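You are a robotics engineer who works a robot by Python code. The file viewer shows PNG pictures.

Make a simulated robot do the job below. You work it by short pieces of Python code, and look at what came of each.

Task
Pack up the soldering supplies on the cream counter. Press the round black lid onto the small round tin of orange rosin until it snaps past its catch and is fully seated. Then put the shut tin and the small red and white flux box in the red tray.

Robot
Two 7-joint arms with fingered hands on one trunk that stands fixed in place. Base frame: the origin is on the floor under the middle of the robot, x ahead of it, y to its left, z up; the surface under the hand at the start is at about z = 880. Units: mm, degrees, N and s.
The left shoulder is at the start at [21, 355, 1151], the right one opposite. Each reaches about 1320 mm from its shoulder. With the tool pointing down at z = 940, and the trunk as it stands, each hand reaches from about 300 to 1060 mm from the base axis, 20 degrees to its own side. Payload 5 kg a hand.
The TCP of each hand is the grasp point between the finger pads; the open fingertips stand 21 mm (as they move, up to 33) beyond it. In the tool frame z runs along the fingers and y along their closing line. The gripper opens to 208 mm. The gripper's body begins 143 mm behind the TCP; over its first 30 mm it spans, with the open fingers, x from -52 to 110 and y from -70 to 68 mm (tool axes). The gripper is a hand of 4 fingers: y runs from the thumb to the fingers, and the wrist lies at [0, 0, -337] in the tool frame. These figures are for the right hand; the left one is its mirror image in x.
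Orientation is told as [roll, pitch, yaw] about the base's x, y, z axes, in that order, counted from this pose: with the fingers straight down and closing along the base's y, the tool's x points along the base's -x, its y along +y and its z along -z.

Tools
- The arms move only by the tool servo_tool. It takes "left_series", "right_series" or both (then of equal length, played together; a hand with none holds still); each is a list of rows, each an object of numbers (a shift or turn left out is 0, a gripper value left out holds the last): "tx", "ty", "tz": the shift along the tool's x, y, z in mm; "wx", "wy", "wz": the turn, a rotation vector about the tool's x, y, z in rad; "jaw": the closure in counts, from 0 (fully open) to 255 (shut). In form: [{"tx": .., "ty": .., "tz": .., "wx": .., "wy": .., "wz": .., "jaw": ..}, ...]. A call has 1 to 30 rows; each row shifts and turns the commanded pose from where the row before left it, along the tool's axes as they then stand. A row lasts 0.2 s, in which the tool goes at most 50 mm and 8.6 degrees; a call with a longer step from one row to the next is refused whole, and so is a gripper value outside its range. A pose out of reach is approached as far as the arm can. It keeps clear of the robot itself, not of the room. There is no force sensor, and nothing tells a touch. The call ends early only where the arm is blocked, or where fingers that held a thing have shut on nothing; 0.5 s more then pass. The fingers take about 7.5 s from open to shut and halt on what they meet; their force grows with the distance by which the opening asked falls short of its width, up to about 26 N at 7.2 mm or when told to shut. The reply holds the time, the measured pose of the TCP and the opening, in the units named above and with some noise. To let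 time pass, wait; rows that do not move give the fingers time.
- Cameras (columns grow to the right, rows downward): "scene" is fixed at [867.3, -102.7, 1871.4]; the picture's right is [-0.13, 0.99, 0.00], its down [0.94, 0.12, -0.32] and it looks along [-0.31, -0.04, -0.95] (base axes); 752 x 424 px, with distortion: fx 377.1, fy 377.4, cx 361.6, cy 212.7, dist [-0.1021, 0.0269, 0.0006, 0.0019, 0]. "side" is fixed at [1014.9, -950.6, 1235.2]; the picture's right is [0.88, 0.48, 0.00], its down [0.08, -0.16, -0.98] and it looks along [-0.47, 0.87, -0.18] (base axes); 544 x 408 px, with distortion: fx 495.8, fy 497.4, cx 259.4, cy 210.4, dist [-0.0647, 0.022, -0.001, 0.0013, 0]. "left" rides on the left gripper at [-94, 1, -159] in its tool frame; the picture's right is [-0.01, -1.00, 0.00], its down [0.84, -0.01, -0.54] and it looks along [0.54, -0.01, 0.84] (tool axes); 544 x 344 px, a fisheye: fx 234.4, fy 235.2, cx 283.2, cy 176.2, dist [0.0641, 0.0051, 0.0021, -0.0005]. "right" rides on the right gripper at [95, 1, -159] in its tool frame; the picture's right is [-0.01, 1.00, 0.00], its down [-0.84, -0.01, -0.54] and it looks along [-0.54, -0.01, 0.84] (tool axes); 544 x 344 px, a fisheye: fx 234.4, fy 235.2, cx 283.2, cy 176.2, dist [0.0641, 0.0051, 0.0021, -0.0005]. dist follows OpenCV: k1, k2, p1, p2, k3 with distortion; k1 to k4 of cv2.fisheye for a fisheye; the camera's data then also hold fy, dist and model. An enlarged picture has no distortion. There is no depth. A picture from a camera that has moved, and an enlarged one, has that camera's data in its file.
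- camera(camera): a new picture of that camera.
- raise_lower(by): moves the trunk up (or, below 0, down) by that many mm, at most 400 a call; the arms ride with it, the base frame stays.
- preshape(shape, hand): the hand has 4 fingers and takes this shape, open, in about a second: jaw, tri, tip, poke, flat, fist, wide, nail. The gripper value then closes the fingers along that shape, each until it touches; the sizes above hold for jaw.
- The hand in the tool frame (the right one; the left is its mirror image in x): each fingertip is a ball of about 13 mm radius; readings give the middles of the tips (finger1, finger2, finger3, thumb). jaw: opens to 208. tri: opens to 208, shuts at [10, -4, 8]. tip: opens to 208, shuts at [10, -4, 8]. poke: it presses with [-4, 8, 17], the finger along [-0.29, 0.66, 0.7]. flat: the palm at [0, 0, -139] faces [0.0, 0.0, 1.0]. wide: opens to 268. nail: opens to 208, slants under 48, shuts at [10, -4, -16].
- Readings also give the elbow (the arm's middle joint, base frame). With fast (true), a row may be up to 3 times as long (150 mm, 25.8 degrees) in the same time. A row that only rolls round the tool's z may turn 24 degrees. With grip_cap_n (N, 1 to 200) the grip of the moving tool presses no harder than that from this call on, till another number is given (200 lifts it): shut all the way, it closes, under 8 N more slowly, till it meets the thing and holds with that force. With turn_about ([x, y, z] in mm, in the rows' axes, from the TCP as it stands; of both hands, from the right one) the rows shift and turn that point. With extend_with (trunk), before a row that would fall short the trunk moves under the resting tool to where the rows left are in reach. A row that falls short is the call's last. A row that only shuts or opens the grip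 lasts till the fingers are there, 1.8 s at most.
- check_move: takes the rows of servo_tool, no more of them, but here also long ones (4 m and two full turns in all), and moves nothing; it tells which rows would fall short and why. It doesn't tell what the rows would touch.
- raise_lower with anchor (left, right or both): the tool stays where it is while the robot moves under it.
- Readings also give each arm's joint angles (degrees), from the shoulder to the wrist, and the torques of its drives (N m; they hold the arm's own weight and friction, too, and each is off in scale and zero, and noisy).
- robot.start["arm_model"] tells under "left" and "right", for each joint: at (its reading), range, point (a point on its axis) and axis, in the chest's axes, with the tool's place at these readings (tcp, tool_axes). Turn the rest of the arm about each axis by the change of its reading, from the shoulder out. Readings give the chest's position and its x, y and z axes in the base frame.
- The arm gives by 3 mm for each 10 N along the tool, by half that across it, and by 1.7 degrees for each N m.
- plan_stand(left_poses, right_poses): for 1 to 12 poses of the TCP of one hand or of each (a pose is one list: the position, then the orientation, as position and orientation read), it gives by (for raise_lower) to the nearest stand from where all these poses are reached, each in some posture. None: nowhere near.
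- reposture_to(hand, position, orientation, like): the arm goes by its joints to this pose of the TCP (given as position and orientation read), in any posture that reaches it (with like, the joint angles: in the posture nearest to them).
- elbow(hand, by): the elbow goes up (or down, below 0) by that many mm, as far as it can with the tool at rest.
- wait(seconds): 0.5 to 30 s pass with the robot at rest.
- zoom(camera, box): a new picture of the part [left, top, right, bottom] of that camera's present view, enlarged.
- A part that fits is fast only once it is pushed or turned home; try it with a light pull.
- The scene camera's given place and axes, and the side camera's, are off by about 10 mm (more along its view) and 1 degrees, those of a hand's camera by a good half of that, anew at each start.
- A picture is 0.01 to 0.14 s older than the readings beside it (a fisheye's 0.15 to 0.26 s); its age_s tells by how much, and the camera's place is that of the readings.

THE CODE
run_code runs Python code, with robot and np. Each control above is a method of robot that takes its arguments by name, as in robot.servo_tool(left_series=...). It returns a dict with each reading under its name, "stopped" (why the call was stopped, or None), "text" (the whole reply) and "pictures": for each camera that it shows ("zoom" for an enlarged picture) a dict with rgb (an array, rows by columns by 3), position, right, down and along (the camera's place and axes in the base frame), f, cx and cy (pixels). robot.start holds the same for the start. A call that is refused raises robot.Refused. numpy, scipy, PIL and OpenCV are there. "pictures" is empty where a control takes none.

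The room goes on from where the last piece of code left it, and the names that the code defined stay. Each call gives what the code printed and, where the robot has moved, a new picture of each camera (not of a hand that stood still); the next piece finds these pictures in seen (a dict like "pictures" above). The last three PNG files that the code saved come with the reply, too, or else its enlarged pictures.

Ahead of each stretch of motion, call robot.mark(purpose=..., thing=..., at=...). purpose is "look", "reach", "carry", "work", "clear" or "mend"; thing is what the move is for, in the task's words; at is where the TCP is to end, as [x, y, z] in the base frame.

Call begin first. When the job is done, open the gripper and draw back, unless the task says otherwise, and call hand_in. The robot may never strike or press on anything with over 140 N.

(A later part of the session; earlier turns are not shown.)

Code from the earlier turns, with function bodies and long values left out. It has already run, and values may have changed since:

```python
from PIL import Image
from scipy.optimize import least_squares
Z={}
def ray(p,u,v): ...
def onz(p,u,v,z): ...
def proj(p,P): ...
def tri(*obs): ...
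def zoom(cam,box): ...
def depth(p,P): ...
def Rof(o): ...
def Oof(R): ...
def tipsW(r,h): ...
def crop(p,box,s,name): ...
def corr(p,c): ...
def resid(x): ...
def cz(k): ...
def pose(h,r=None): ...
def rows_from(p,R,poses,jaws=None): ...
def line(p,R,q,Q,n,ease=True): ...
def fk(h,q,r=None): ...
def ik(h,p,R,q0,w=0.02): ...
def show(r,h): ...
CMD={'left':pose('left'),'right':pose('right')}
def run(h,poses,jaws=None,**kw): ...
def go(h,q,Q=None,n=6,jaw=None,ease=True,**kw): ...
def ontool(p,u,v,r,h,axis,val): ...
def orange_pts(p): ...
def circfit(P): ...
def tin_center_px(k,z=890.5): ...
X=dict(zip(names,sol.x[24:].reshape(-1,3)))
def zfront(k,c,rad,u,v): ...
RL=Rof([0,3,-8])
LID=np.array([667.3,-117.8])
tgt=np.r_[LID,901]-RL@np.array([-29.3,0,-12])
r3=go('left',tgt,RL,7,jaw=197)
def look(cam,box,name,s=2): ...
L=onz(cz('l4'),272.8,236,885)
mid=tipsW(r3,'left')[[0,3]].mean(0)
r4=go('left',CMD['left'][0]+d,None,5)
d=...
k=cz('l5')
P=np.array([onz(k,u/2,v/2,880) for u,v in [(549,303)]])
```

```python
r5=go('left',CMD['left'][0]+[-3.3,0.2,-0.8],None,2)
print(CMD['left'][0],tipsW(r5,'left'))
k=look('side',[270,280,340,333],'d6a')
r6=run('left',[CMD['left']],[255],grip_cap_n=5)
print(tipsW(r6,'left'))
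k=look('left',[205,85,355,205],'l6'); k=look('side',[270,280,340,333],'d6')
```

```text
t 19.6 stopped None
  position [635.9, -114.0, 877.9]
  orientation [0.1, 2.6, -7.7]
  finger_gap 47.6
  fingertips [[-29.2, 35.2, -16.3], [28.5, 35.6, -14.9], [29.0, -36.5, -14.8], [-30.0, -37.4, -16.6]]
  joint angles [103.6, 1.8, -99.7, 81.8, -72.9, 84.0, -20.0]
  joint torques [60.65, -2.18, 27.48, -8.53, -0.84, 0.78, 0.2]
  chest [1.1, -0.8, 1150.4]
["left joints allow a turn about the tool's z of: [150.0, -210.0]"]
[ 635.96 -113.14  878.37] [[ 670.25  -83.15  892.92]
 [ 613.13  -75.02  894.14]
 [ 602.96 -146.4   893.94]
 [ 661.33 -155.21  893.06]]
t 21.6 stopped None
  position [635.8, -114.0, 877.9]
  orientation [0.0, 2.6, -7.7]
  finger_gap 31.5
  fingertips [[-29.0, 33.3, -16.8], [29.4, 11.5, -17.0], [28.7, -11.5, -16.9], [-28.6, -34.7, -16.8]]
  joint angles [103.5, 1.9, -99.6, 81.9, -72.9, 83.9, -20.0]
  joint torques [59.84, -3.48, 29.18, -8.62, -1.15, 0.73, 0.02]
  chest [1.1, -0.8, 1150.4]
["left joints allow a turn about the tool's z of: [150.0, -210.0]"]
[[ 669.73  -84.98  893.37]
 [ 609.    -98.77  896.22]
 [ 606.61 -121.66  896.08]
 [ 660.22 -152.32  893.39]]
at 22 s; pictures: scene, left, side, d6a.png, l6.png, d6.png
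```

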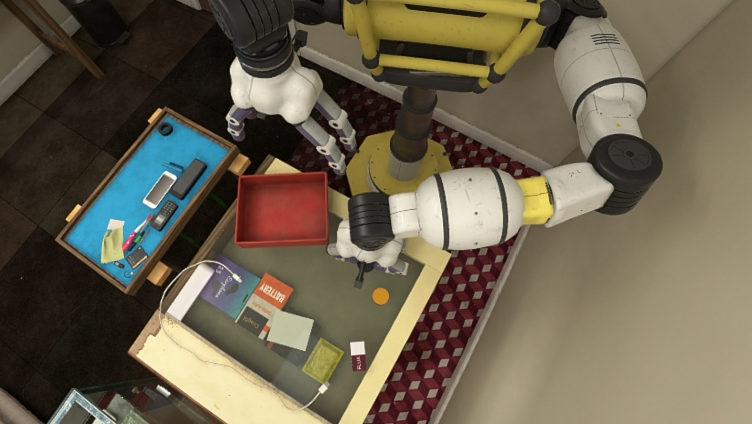

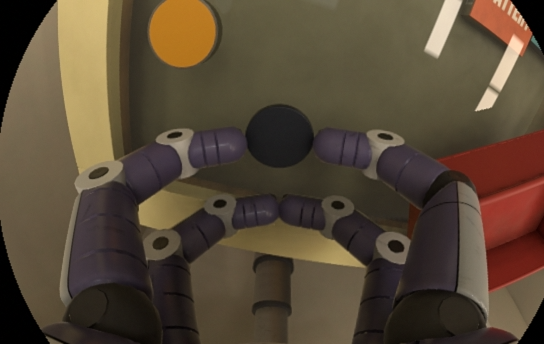

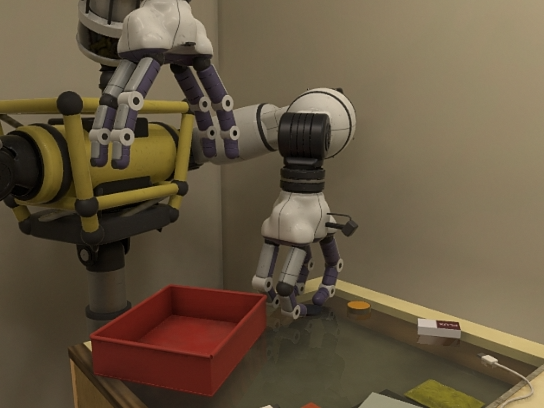

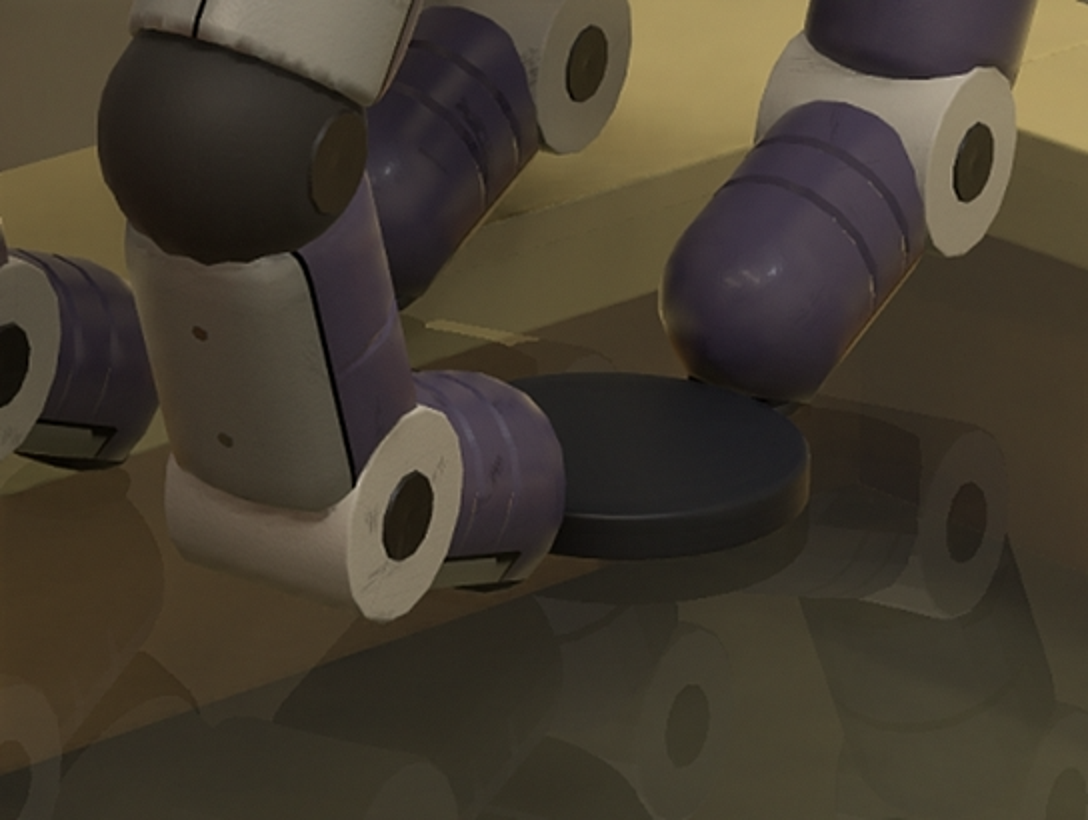

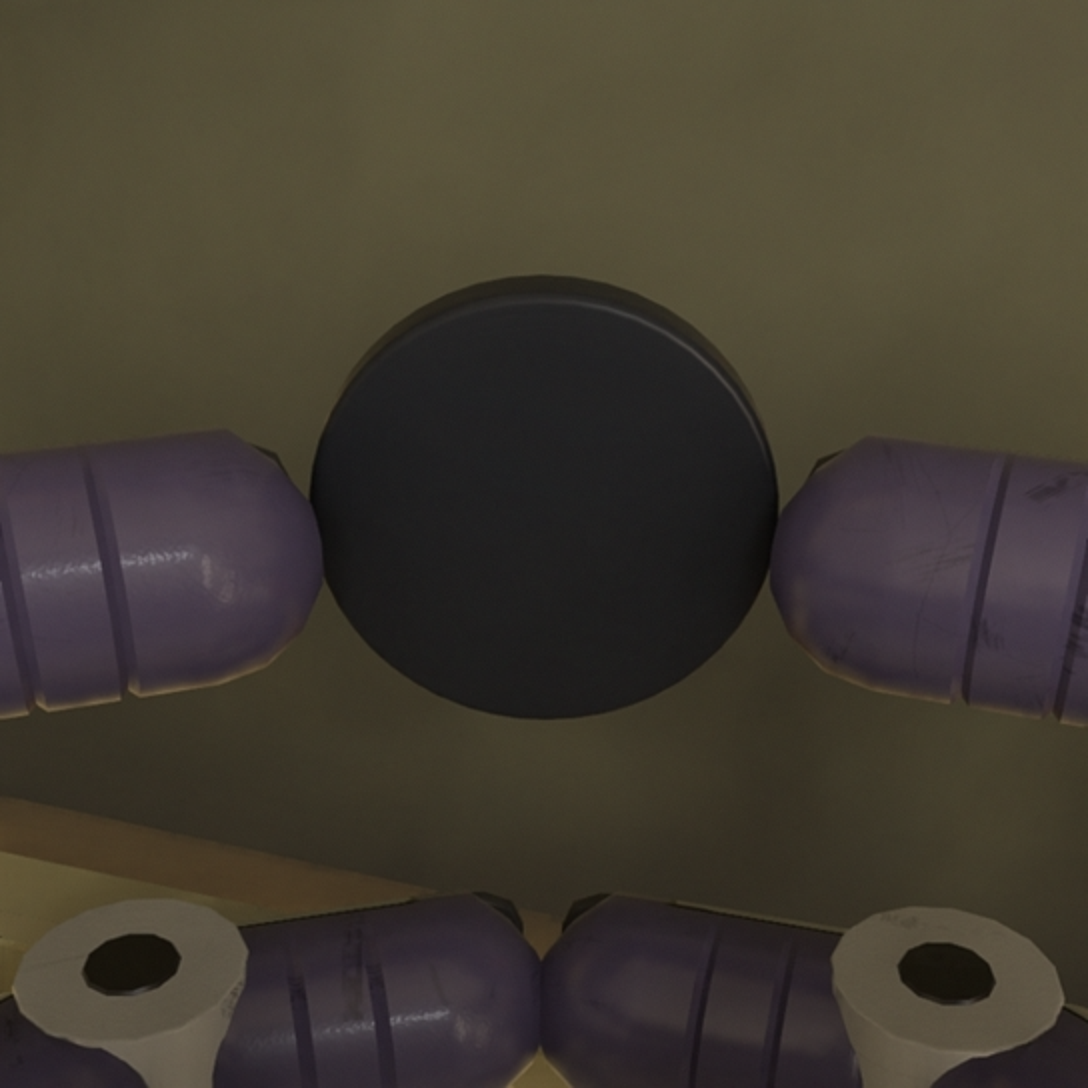

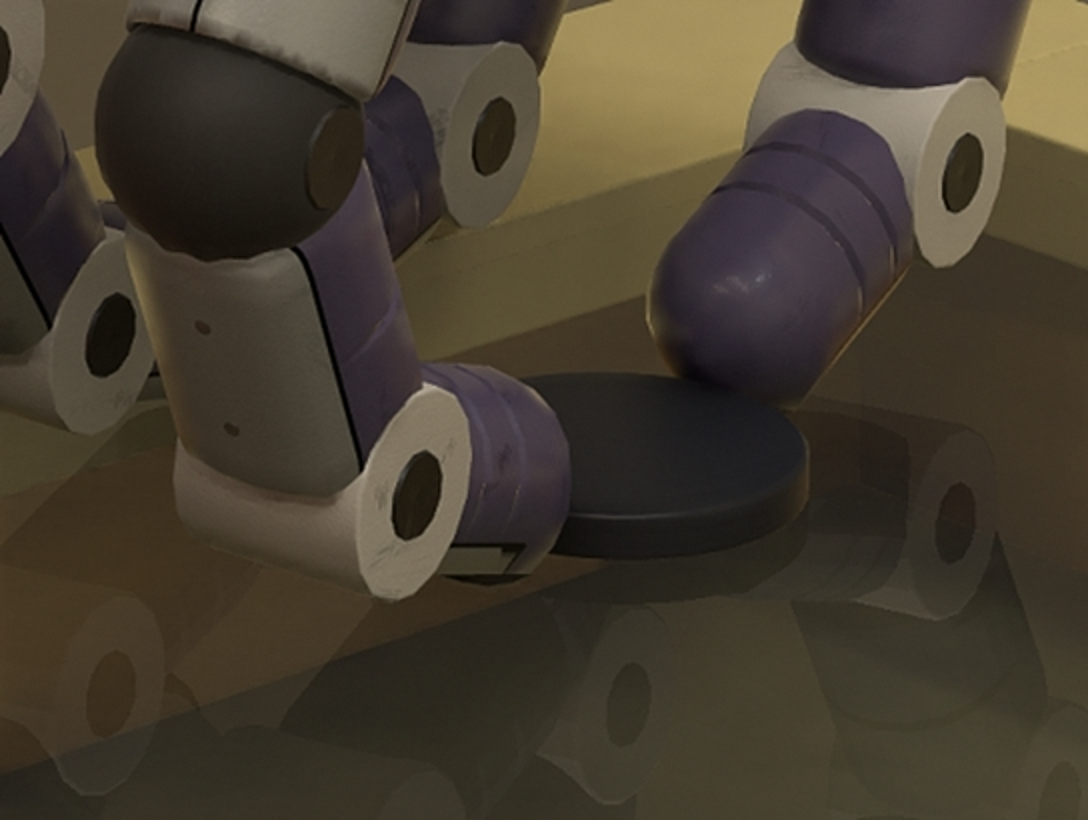

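```python
robot.mark(purpose="carry",thing="round black lid",at=[718,-65,888])
p,R=CMD['left']
r7=run('left',[(p+[0,0,z],R) for z in (3,9,17,24,28)])
print(tipsW(r7,'left'))
k=look('left',[205,85,355,205],'l7'); k=look('side',[270,272,340,325],'d7')
```

```text
t 23.1 stopped None
  position [635.3, -112.5, 904.1]
  orientation [0.1, 2.7, -7.6]
  finger_gap 31.5
  fingertips [[-29.7, 31.8, -15.6], [29.4, 11.5, -17.0], [28.7, -11.5, -16.9], [-28.6, -34.7, -16.8]]
  joint angles [104.9, 1.9, -98.3, 81.3, -71.6, 85.6, -20.3]
  joint torques [62.52, -2.12, 30.22, -8.89, -0.89, 0.71, 0.21]
  chest [1.2, -0.8, 1150.4]
["left joints allow a turn about the tool's z of: [150.0, -210.0]"]
[[ 669.64  -85.03  918.34]
 [ 608.5   -97.35  922.49]
 [ 606.15 -120.24  922.31]
 [ 659.81 -150.81  919.47]]
at 23 s; pictures: scene, left, side, l7.png, d7.png
```

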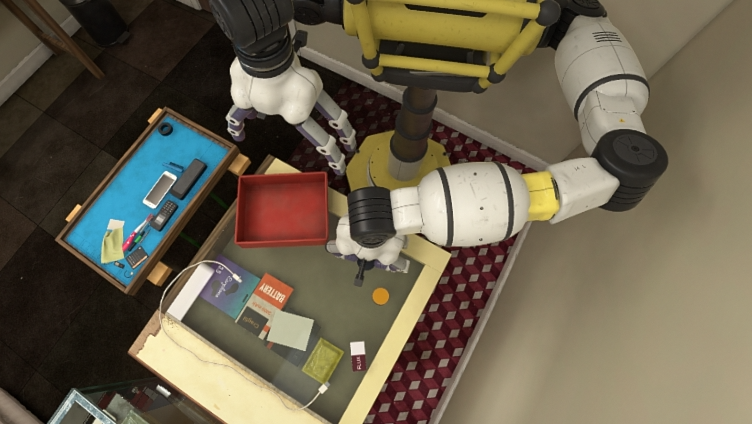

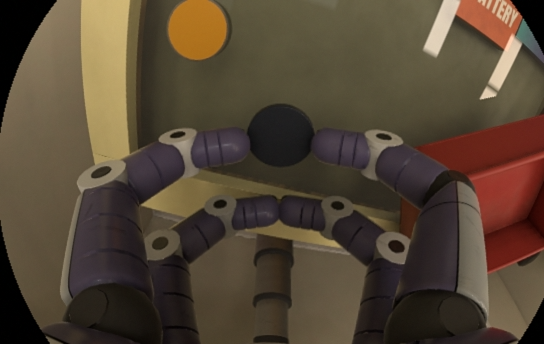

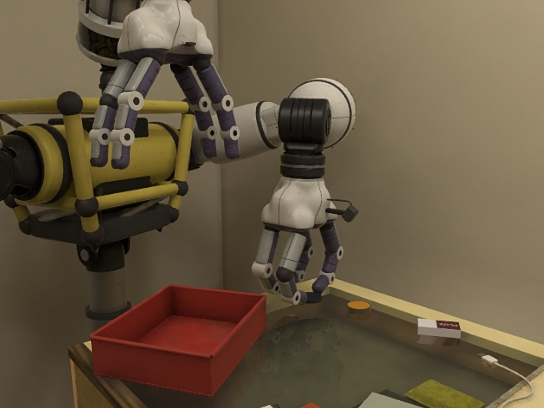

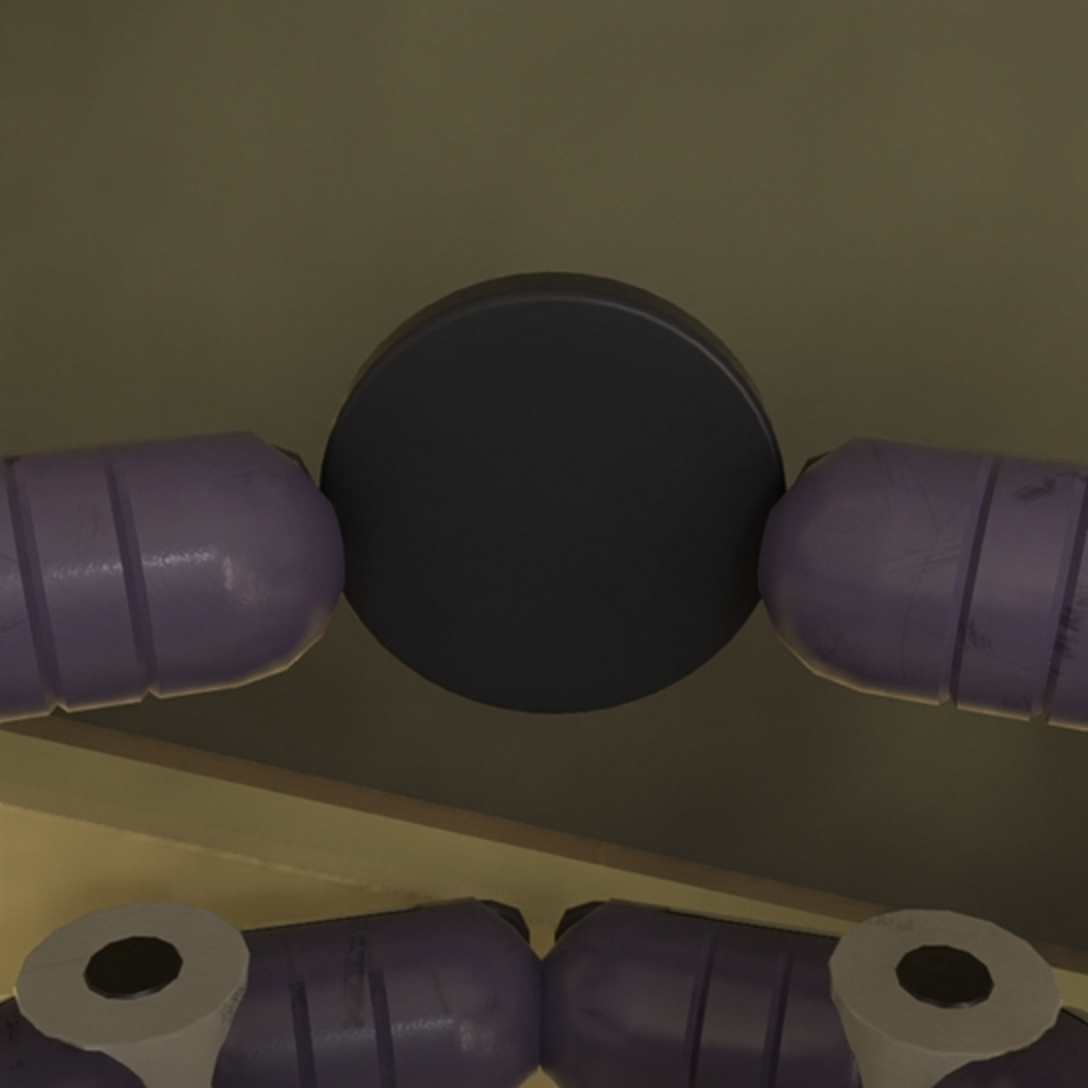

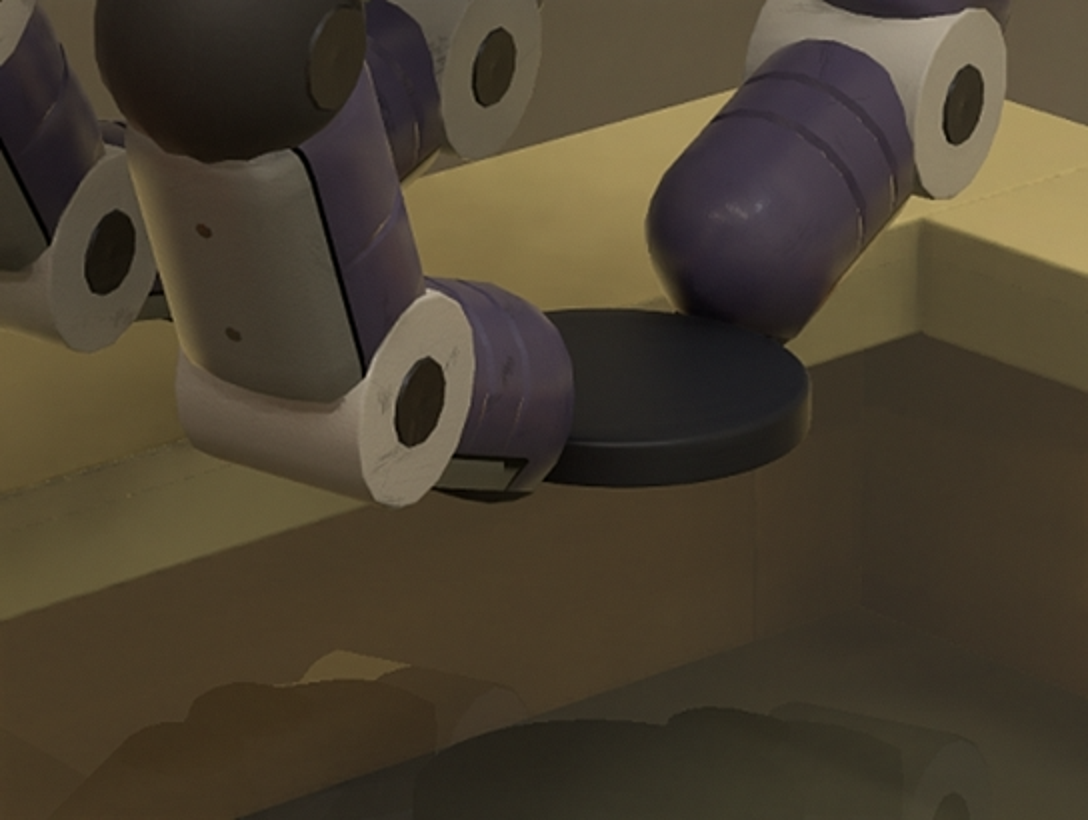

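```python
p,R=CMD['left']; q=np.array([635.3+82.4,-112.5+48.4-0.3,894.8]); n=8; ps=[]
for i in range(1,n+1):
    s=i/n; e=0.5-0.5*np.cos(np.pi*min(1,s*1.1)); ez=0.5-0.5*np.cos(np.pi*s**2)
    ps.append((np.r_[p[:2]+(q-p)[:2]*e,p[2]+(q[2]-p[2])*ez],R))
r8=run('left',ps)
print(q,tipsW(r8,'left'))
k=look('left',[225,85,335,185],'l8'); k=look('side',[328,277,388,322],'d8'); k=look('right',[375,148,425,198],'r8')
```

```text
t 25.0 stopped None
  position [715.9, -65.4, 894.3]
  orientation [0.1, 2.8, -7.6]
  finger_gap 31.5
  fingertips [[-29.7, 31.8, -15.6], [29.4, 11.5, -17.0], [28.7, -11.5, -16.9], [-28.6, -34.7, -16.8]]
  joint angles [102.7, 3.9, -99.2, 73.0, -73.2, 87.2, -30.2]
  joint torques [68.0, -4.31, 27.79, -8.51, -1.35, 0.66, 0.18]
  chest [1.1, -0.8, 1150.4]
["left joints allow a turn about the tool's z of: [140.0, -220.0]"]
[717.7 -64.4 894.8] [[ 750.26  -37.93  908.49]
 [ 689.13  -50.26  912.74]
 [ 686.78  -73.15  912.56]
 [ 740.43 -103.71  909.62]]
at 25 s; pictures: scene, left, side, l8.png, d8.png, r8.png
```

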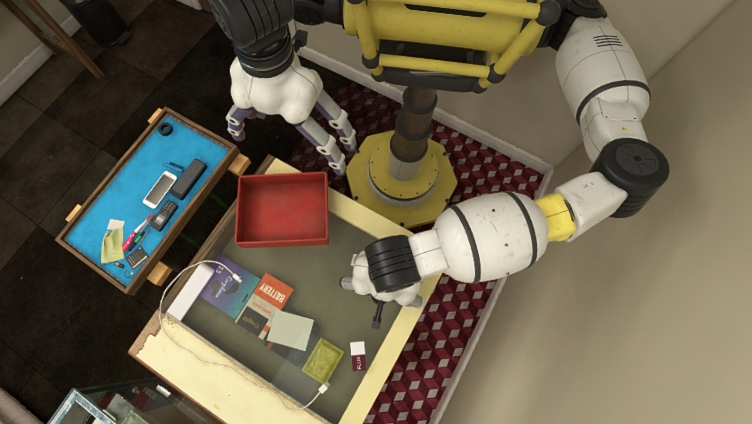

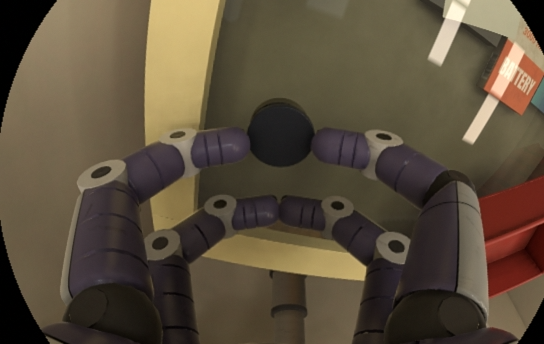

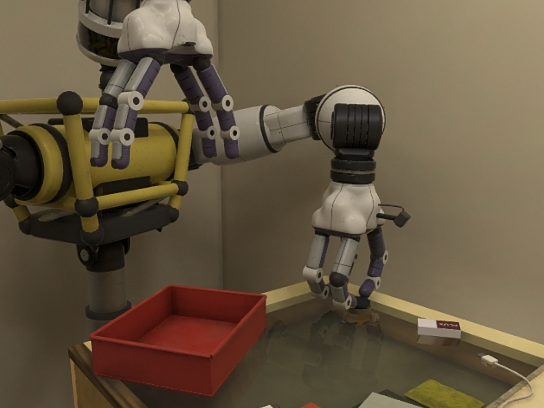

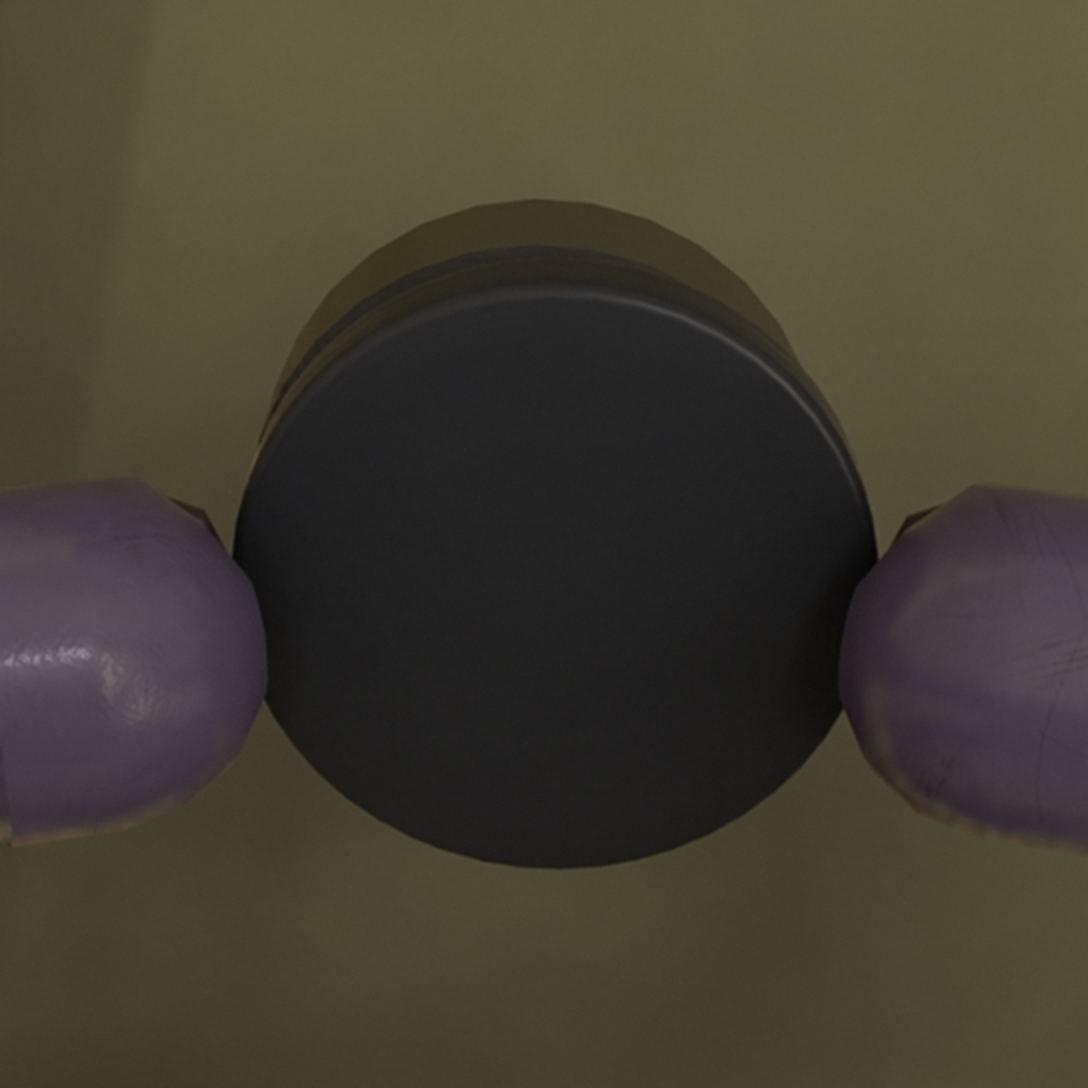

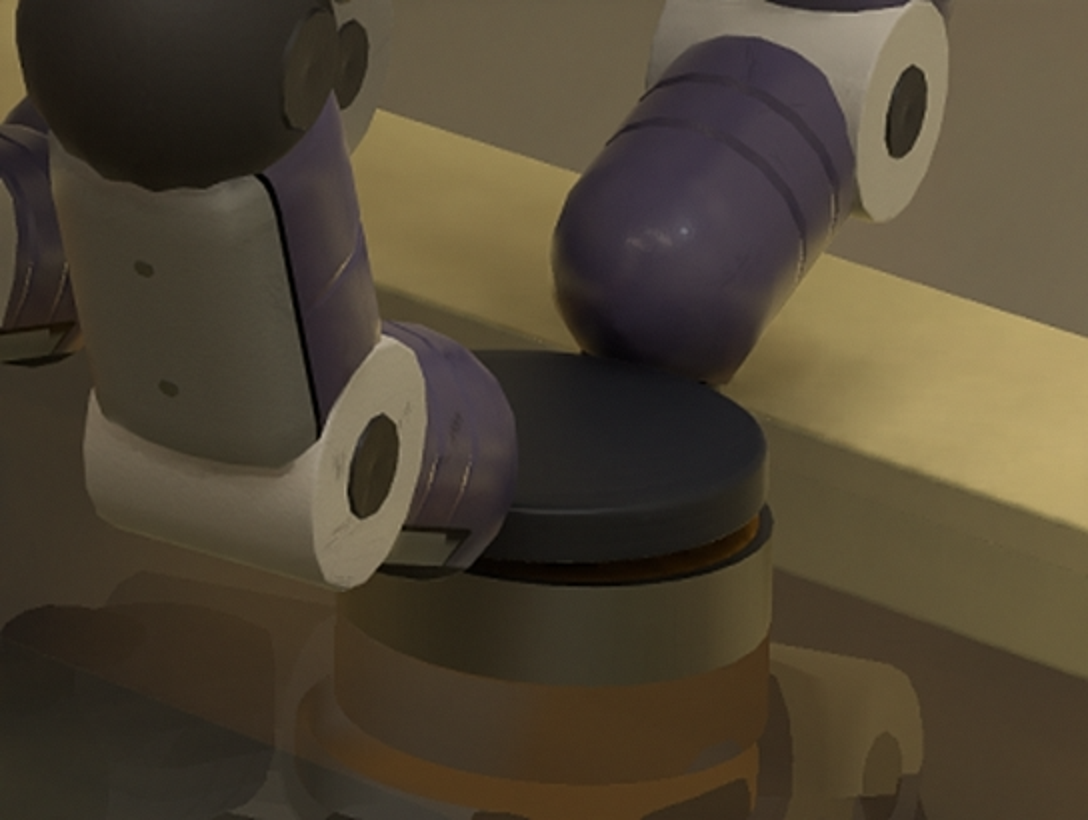

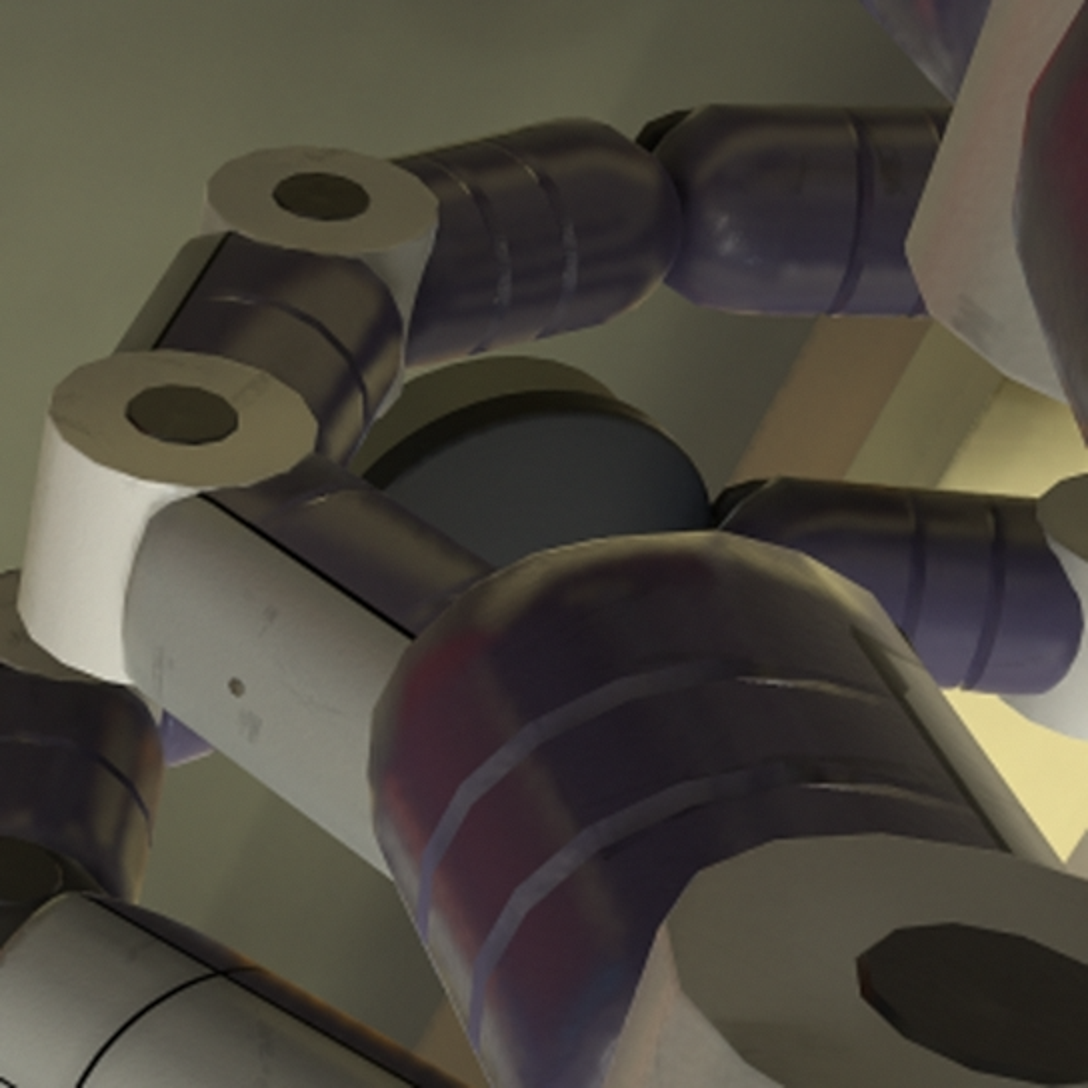

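```python
from scipy.ndimage import map_coordinates, gaussian_filter
def edgefit(k,c,rad,z,angs,w=1.5,fixr=None,iters=2):
    im=np.stack([gaussian_filter(k['rgb'][...,i].astype(float),0.8) for i in range(3)],-1); c=np.array(c[:2],float)
    for _ in range(iters):
        P=[]
        for a in np.radians(angs):
            rs=np.arange(rad-w,rad+w,0.03); W=np.c_[c[0]+rs*np.cos(a),c[1]+rs*np.sin(a),np.full(len(rs),z)]
            uv=proj(k,W); v=np.stack([map_coordinates(im[...,i],[uv[:,1],uv[:,0]],order=3) for i in range(3)],1)
            g=np.linalg.norm(np.gradient(v,axis=0),axis=1); P.append(W[np.argmax(g)])
        P=np.array(P)
        s=least_squares(lambda x:np.linalg.norm(P[:,:2]-x[:2],axis=1)-(fixr or x[2]),np.r_[c,rad],loss='cauchy',f_scale=0.1)
        c=s.x[:2]; rad=fixr or s.x[2]
    return c,round(rad,2),round(float(np.median(np.abs(s.fun))),3)
k=cz('l8')
c0,r0=circfit(np.array([onz(k,u/2,v/2,880) for u,v in [(540,199),(325,302),(755,298),(650,218),(420,226)]])); print(c0,r0)
print('tin',edgefit(k,c0,r0,880,np.arange(-75,60,4)))
c1,r1_=circfit(np.array([onz(k,u/2,v/2,898.7) for u,v in [(556,868),(275,700),(830,732),(238,530),(873,530)]])); print(c1,r1_)
for z in (898,899): print('lid',z,edgefit(k,c1,r1_,z,np.r_[np.arange(115,232,4),np.arange(66,80,3),np.arange(-95,-80,3)]))
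k=cz('d8')
def lat(k,u,v,c):
    o,d=ray(k,u,v); h=d[:2]/np.linalg.norm(d[:2]); nrm=np.array([h[1],-h[0]]); return (o[:2]-c[:2])@nrm,nrm
print(lat(k,773/2,530/2,X['tin']),lat(k,335/2,620/2,X['tin']),lat(k,767.5/2,470/2,X['tin']))
print('lid on glass',lat(cz('d_lid'),93,190,X['lid']),lat(cz('d_lid'),440.5,205,X['lid']))
print('lid bottom',zfront('d8',X['tin']+[-1.5,-1.3,0],24.5,535/2,562/2),'tin top',zfront('d8',X['tin'],23.4,550/2,585/2),'bottom',zfront('d8',X['tin'],23.4,550/2,684/2))
```

```text
[749.75 -69.57] 22.03208399898573
tin (array([748.95, -69.36]), np.float64(22.81), 0.025)
[747.09 -70.64] 24.243201890922645
lid 898 (array([746.87, -70.27]), np.float64(24.56), 0.028)
lid 899 (array([747.36, -70.34]), np.float64(24.4), 0.028)
(np.float64(23.3908697760333), array([0.96, 0.26])) (np.float64(-22.70341863291043), array([0.95, 0.31])) (np.float64(22.613728085396463), array([0.96, 0.27]))
lid on glass (np.float64(-24.8999859999609), array([0.91, 0.41])) (np.float64(24.481464003736942), array([0.93, 0.36]))
lid bottom 893.5618412907352 tin top 890.3928612894581 bottom 879.3980612408368
at 25 s; pictures: none, as the robot has not moved
```

```python
def offs(tag,zl):
    k=look('left',[225,85,335,185],'l'+tag); 
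    ct=edgefit(k,[748.7,-69.3],23.05,880,np.arange(-65,50,4),w=1.5,fixr=23.05); cl=edgefit(k,ct[0],24.55,zl,np.arange(120,228,4),w=2.5,fixr=24.55)
    print('tin',ct,'lid',cl,'tin-lid',ct[0]-cl[0])
    look('side',[328,280,388,325],'d'+tag)
r9=go('left',CMD['left'][0]+[1.7,0.8,-2.3],None,3)
offs('9',896.4)
```

```text
t 25.9 stopped None
  position [718.9, -64.3, 891.4]
  orientation [0.0, 2.8, -7.7]
  finger_gap 31.5
  fingertips [[-29.7, 31.8, -15.6], [29.4, 11.5, -17.0], [28.7, -11.5, -16.9], [-28.6, -34.7, -16.8]]
  joint angles [102.5, 4.1, -99.3, 73.1, -73.3, 87.1, -30.4]
  joint torques [66.44, -2.87, 28.46, -8.5, -0.86, 0.59, 0.1]
  chest [1.2, -0.8, 1150.4]
["left joints allow a turn about the tool's z of: [140.0, -220.0]"]
tin (array([748.87, -68.05]), 23.05, 0.679) lid (array([749.95, -66.03]), 24.55, 0.036) tin-lid [-1.08 -2.02]
at 26 s; pictures: scene, left, side, l9.png, d9.png
```

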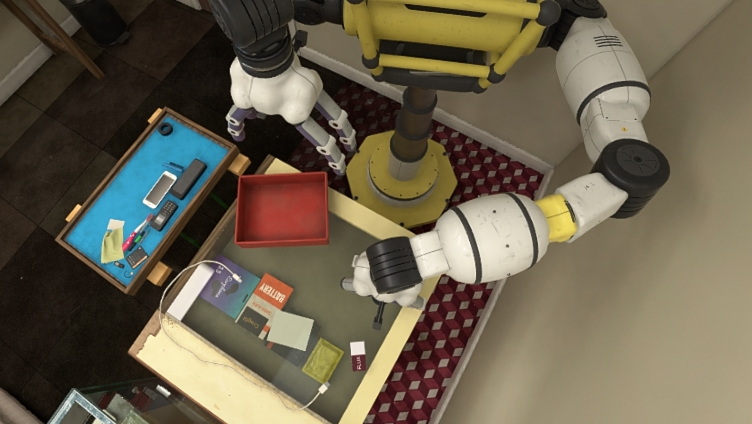

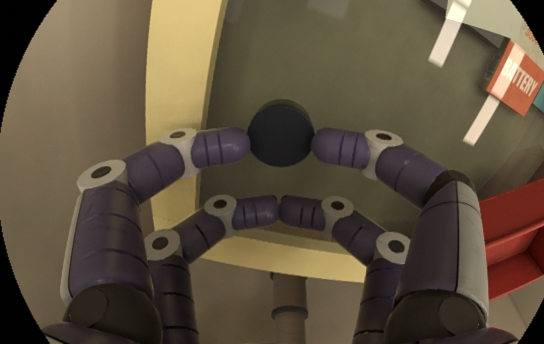

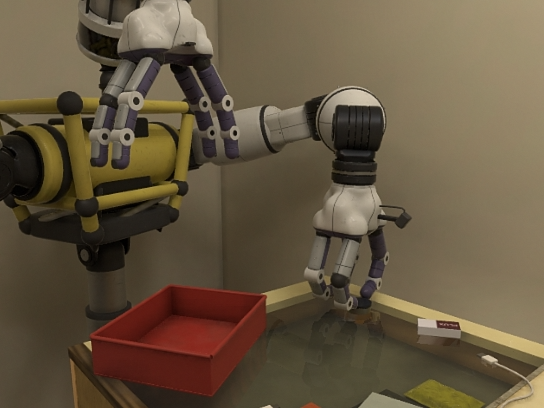

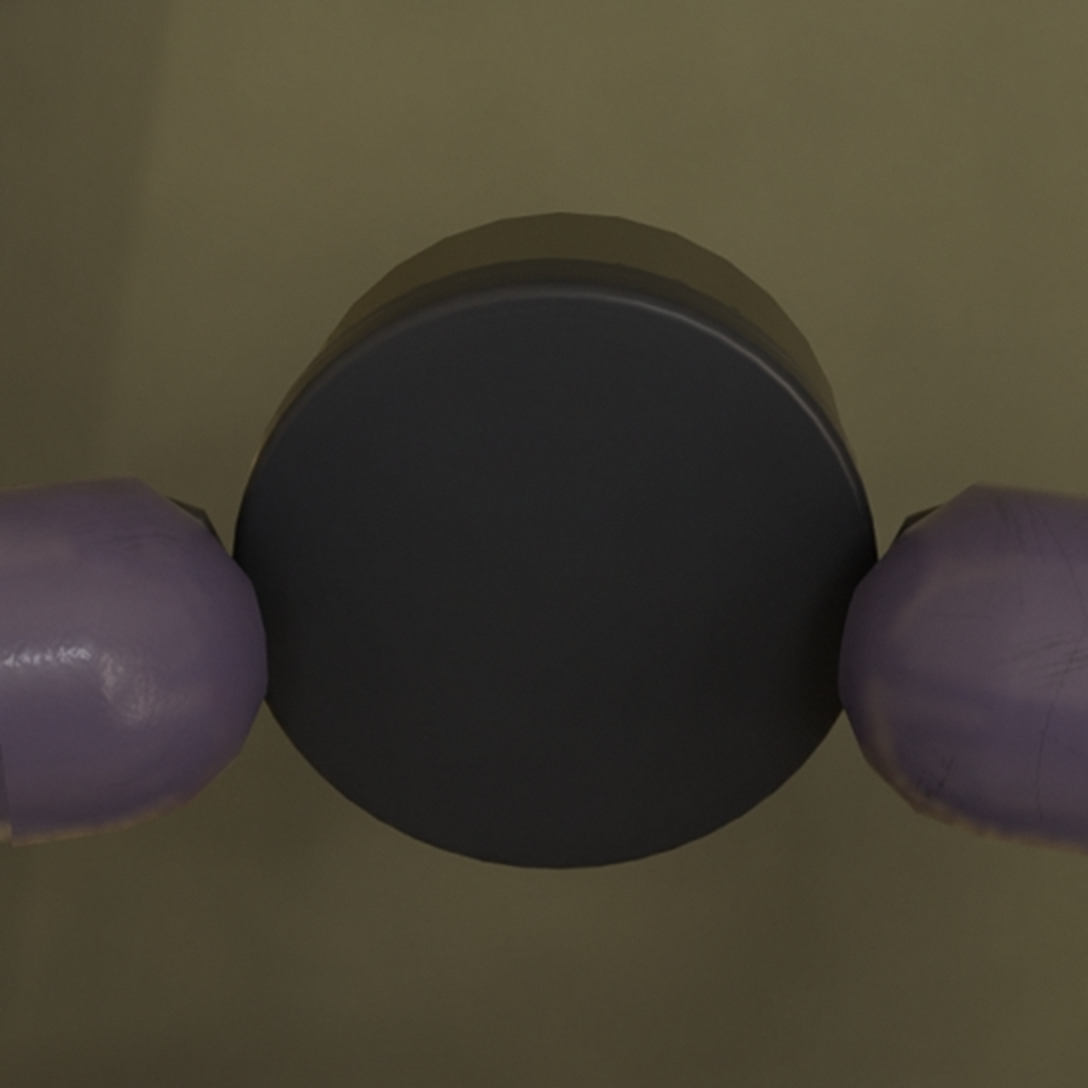

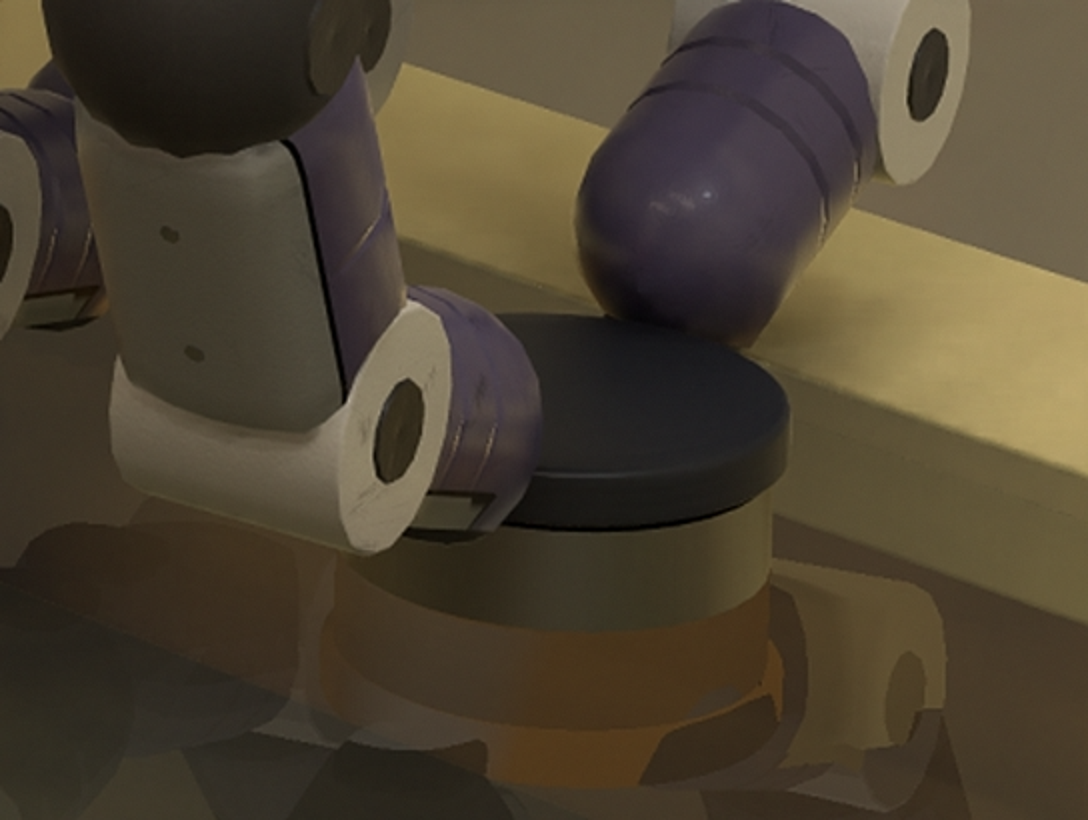

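```python
k=cz('l9')
c0,r0=circfit(np.array([onz(k,u/2,v/2,880) for u,v in [(565,212),(350,307),(783,315),(675,233),(445,235)]])); print(c0,r0)
ct=edgefit(k,c0,r0,880,np.arange(-70,45,3),w=0.8); print(ct); ct=edgefit(k,ct[0],23.05,880,np.arange(-70,45,3),w=0.8,fixr=23.05); print(ct)
for z in (895.5,896.5):
    cl=edgefit(k,[750,-66],24.55,z,np.r_[np.arange(115,232,4),np.arange(66,80,3),np.arange(-95,-80,3)],w=1.0); print(z,cl,ct[0]-cl[0])
print(edgefit(k,[750,-66],24.55,891,np.arange(-55,35,3),w=0.7,fixr=24.55))
```

```text
[751.52 -66.85] 22.19982629576104
(array([750.9 , -66.94]), np.float64(22.72), 0.021)
(array([750.53, -66.86]), 23.05, 0.039)
895.5 (array([749.28, -65.95]), np.float64(24.5), 0.017) [ 1.25 -0.91]
896.5 (array([749.78, -66.02]), np.float64(24.34), 0.016) [ 0.76 -0.83]
(array([749.31, -65.99]), 24.55, 0.022)
at 26 s; pictures: none, as the robot has not moved
```

```python
p,R=CMD['left']
r10=run('left',[(p+[0.4,-0.8,z],R) for z in (-0.2,-1.0,-2.3,-3.6)])
look('left',[225,85,335,185],'l10'); look('side',[328,280,388,325],'d10')
```

```text
t 26.9 stopped None
  position [720.3, -64.5, 888.5]
  orientation [0.0, 2.7, -7.5]
  finger_gap 31.5
  fingertips [[-28.8, 32.5, -15.7], [29.4, 11.5, -17.0], [28.7, -11.5, -16.9], [-28.6, -34.7, -16.8]]
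  joint angles [102.4, 3.9, -99.4, 73.0, -73.5, 87.0, -30.3]
  joint torques [66.23, -2.88, 27.83, -8.2, -1.33, 0.51, 0.33]
  chest [1.1, -0.8, 1150.4]
["left joints allow a turn about the tool's z of: [140.0, -220.0]"]
at 27 s; pictures: scene, side, l10.png, d10.png
```

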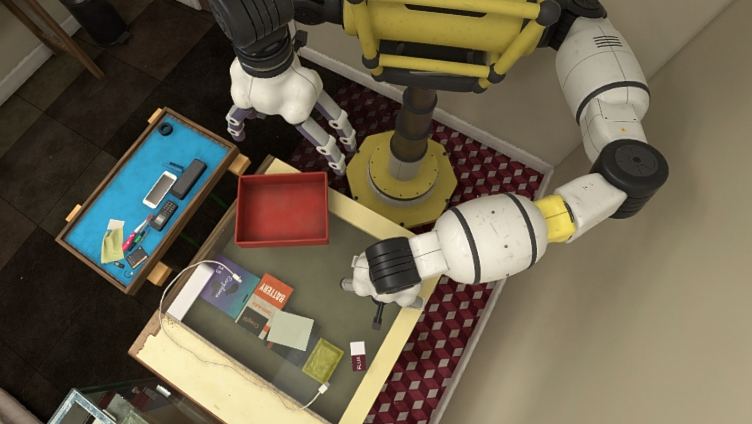

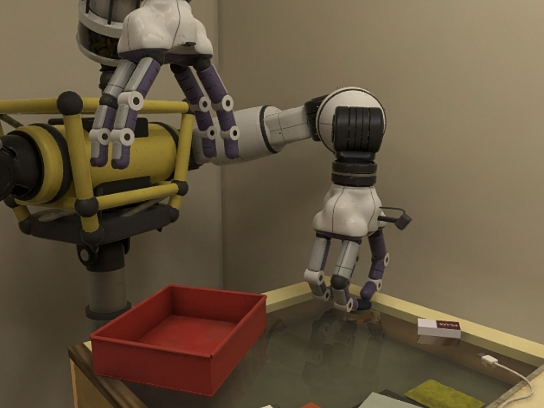

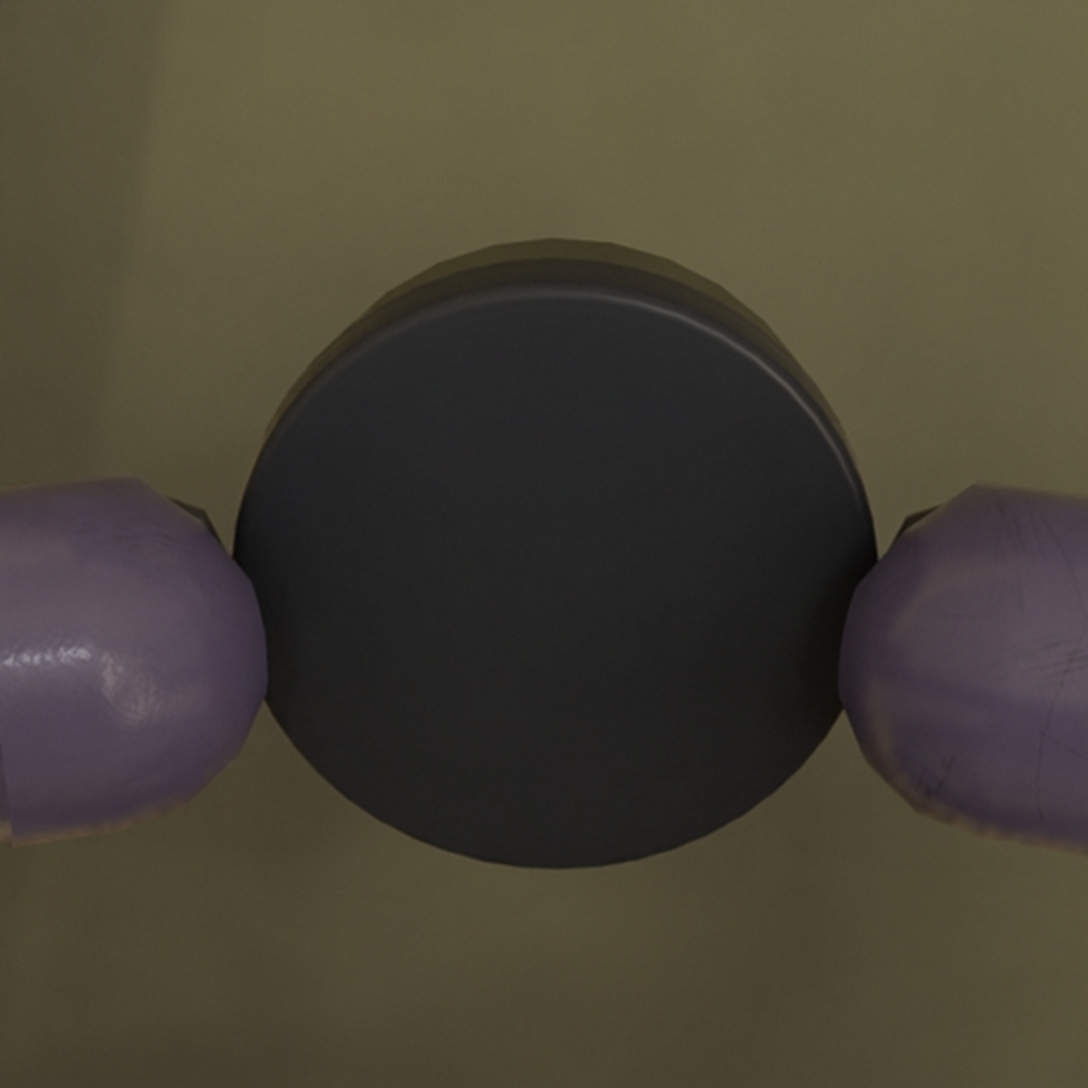

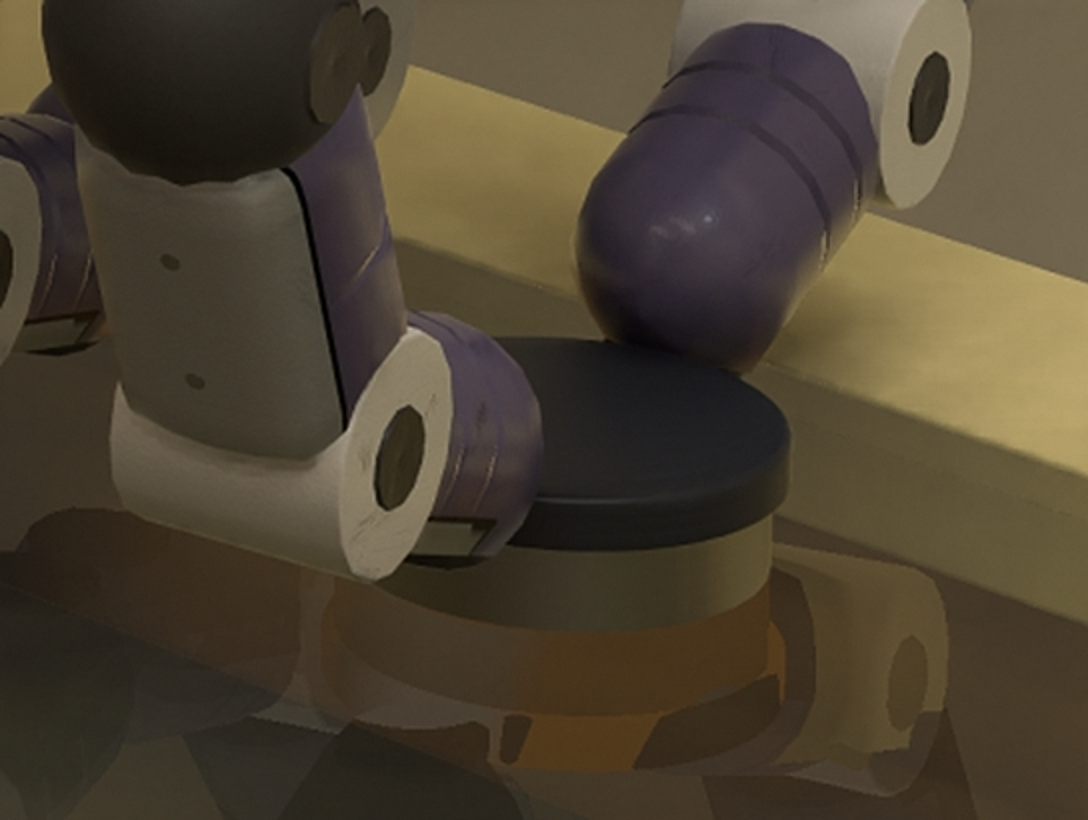

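```python
robot.mark(purpose="work",thing="round black lid",at=[720,-64,884])
def fest(r,r0,h):
    p,R,P,A=fk(h,r[h+'_joint angles'],r); J=np.cross(A,(p-P)/1000)
    dt=np.array(r[h+'_joint torques'])-np.array(r0[h+'_joint torques'])
    return -np.linalg.lstsq(J[:4],dt[:4],rcond=None)[0]
p,R=CMD['left']
r11=run('left',[(p+[0,0,z],R) for z in (-1.2,-2.6,-4,-5.4,-6.8,-8)])
print(CMD['left'][0],fest(r11,r10,'left'))
look('left',[225,85,335,185],'l11'); look('side',[328,280,388,325],'d11')
```

```text
t 28.5 stopped None
  position [719.3, -62.9, 884.0]
  orientation [0.0, 2.1, -7.6]
  finger_gap 31.7
  fingertips [[-29.5, 32.5, -17.7], [29.4, 11.5, -17.0], [28.7, -11.5, -16.9], [-29.4, -34.9, -16.9]]
  joint angles [102.5, 4.0, -100.1, 73.5, -73.7, 85.9, -30.0]
  joint torques [58.83, -3.86, 23.77, -8.37, -1.53, 0.07, 0.32]
  chest [0.7, -0.7, 1150.6]
["left joints allow a turn about the tool's z of: [140.0, -220.0]"]
[719.8 -64.4 880.9] [-4.06  2.95 11.72]
at 28 s; pictures: scene, left, side, l11.png, d11.png
```

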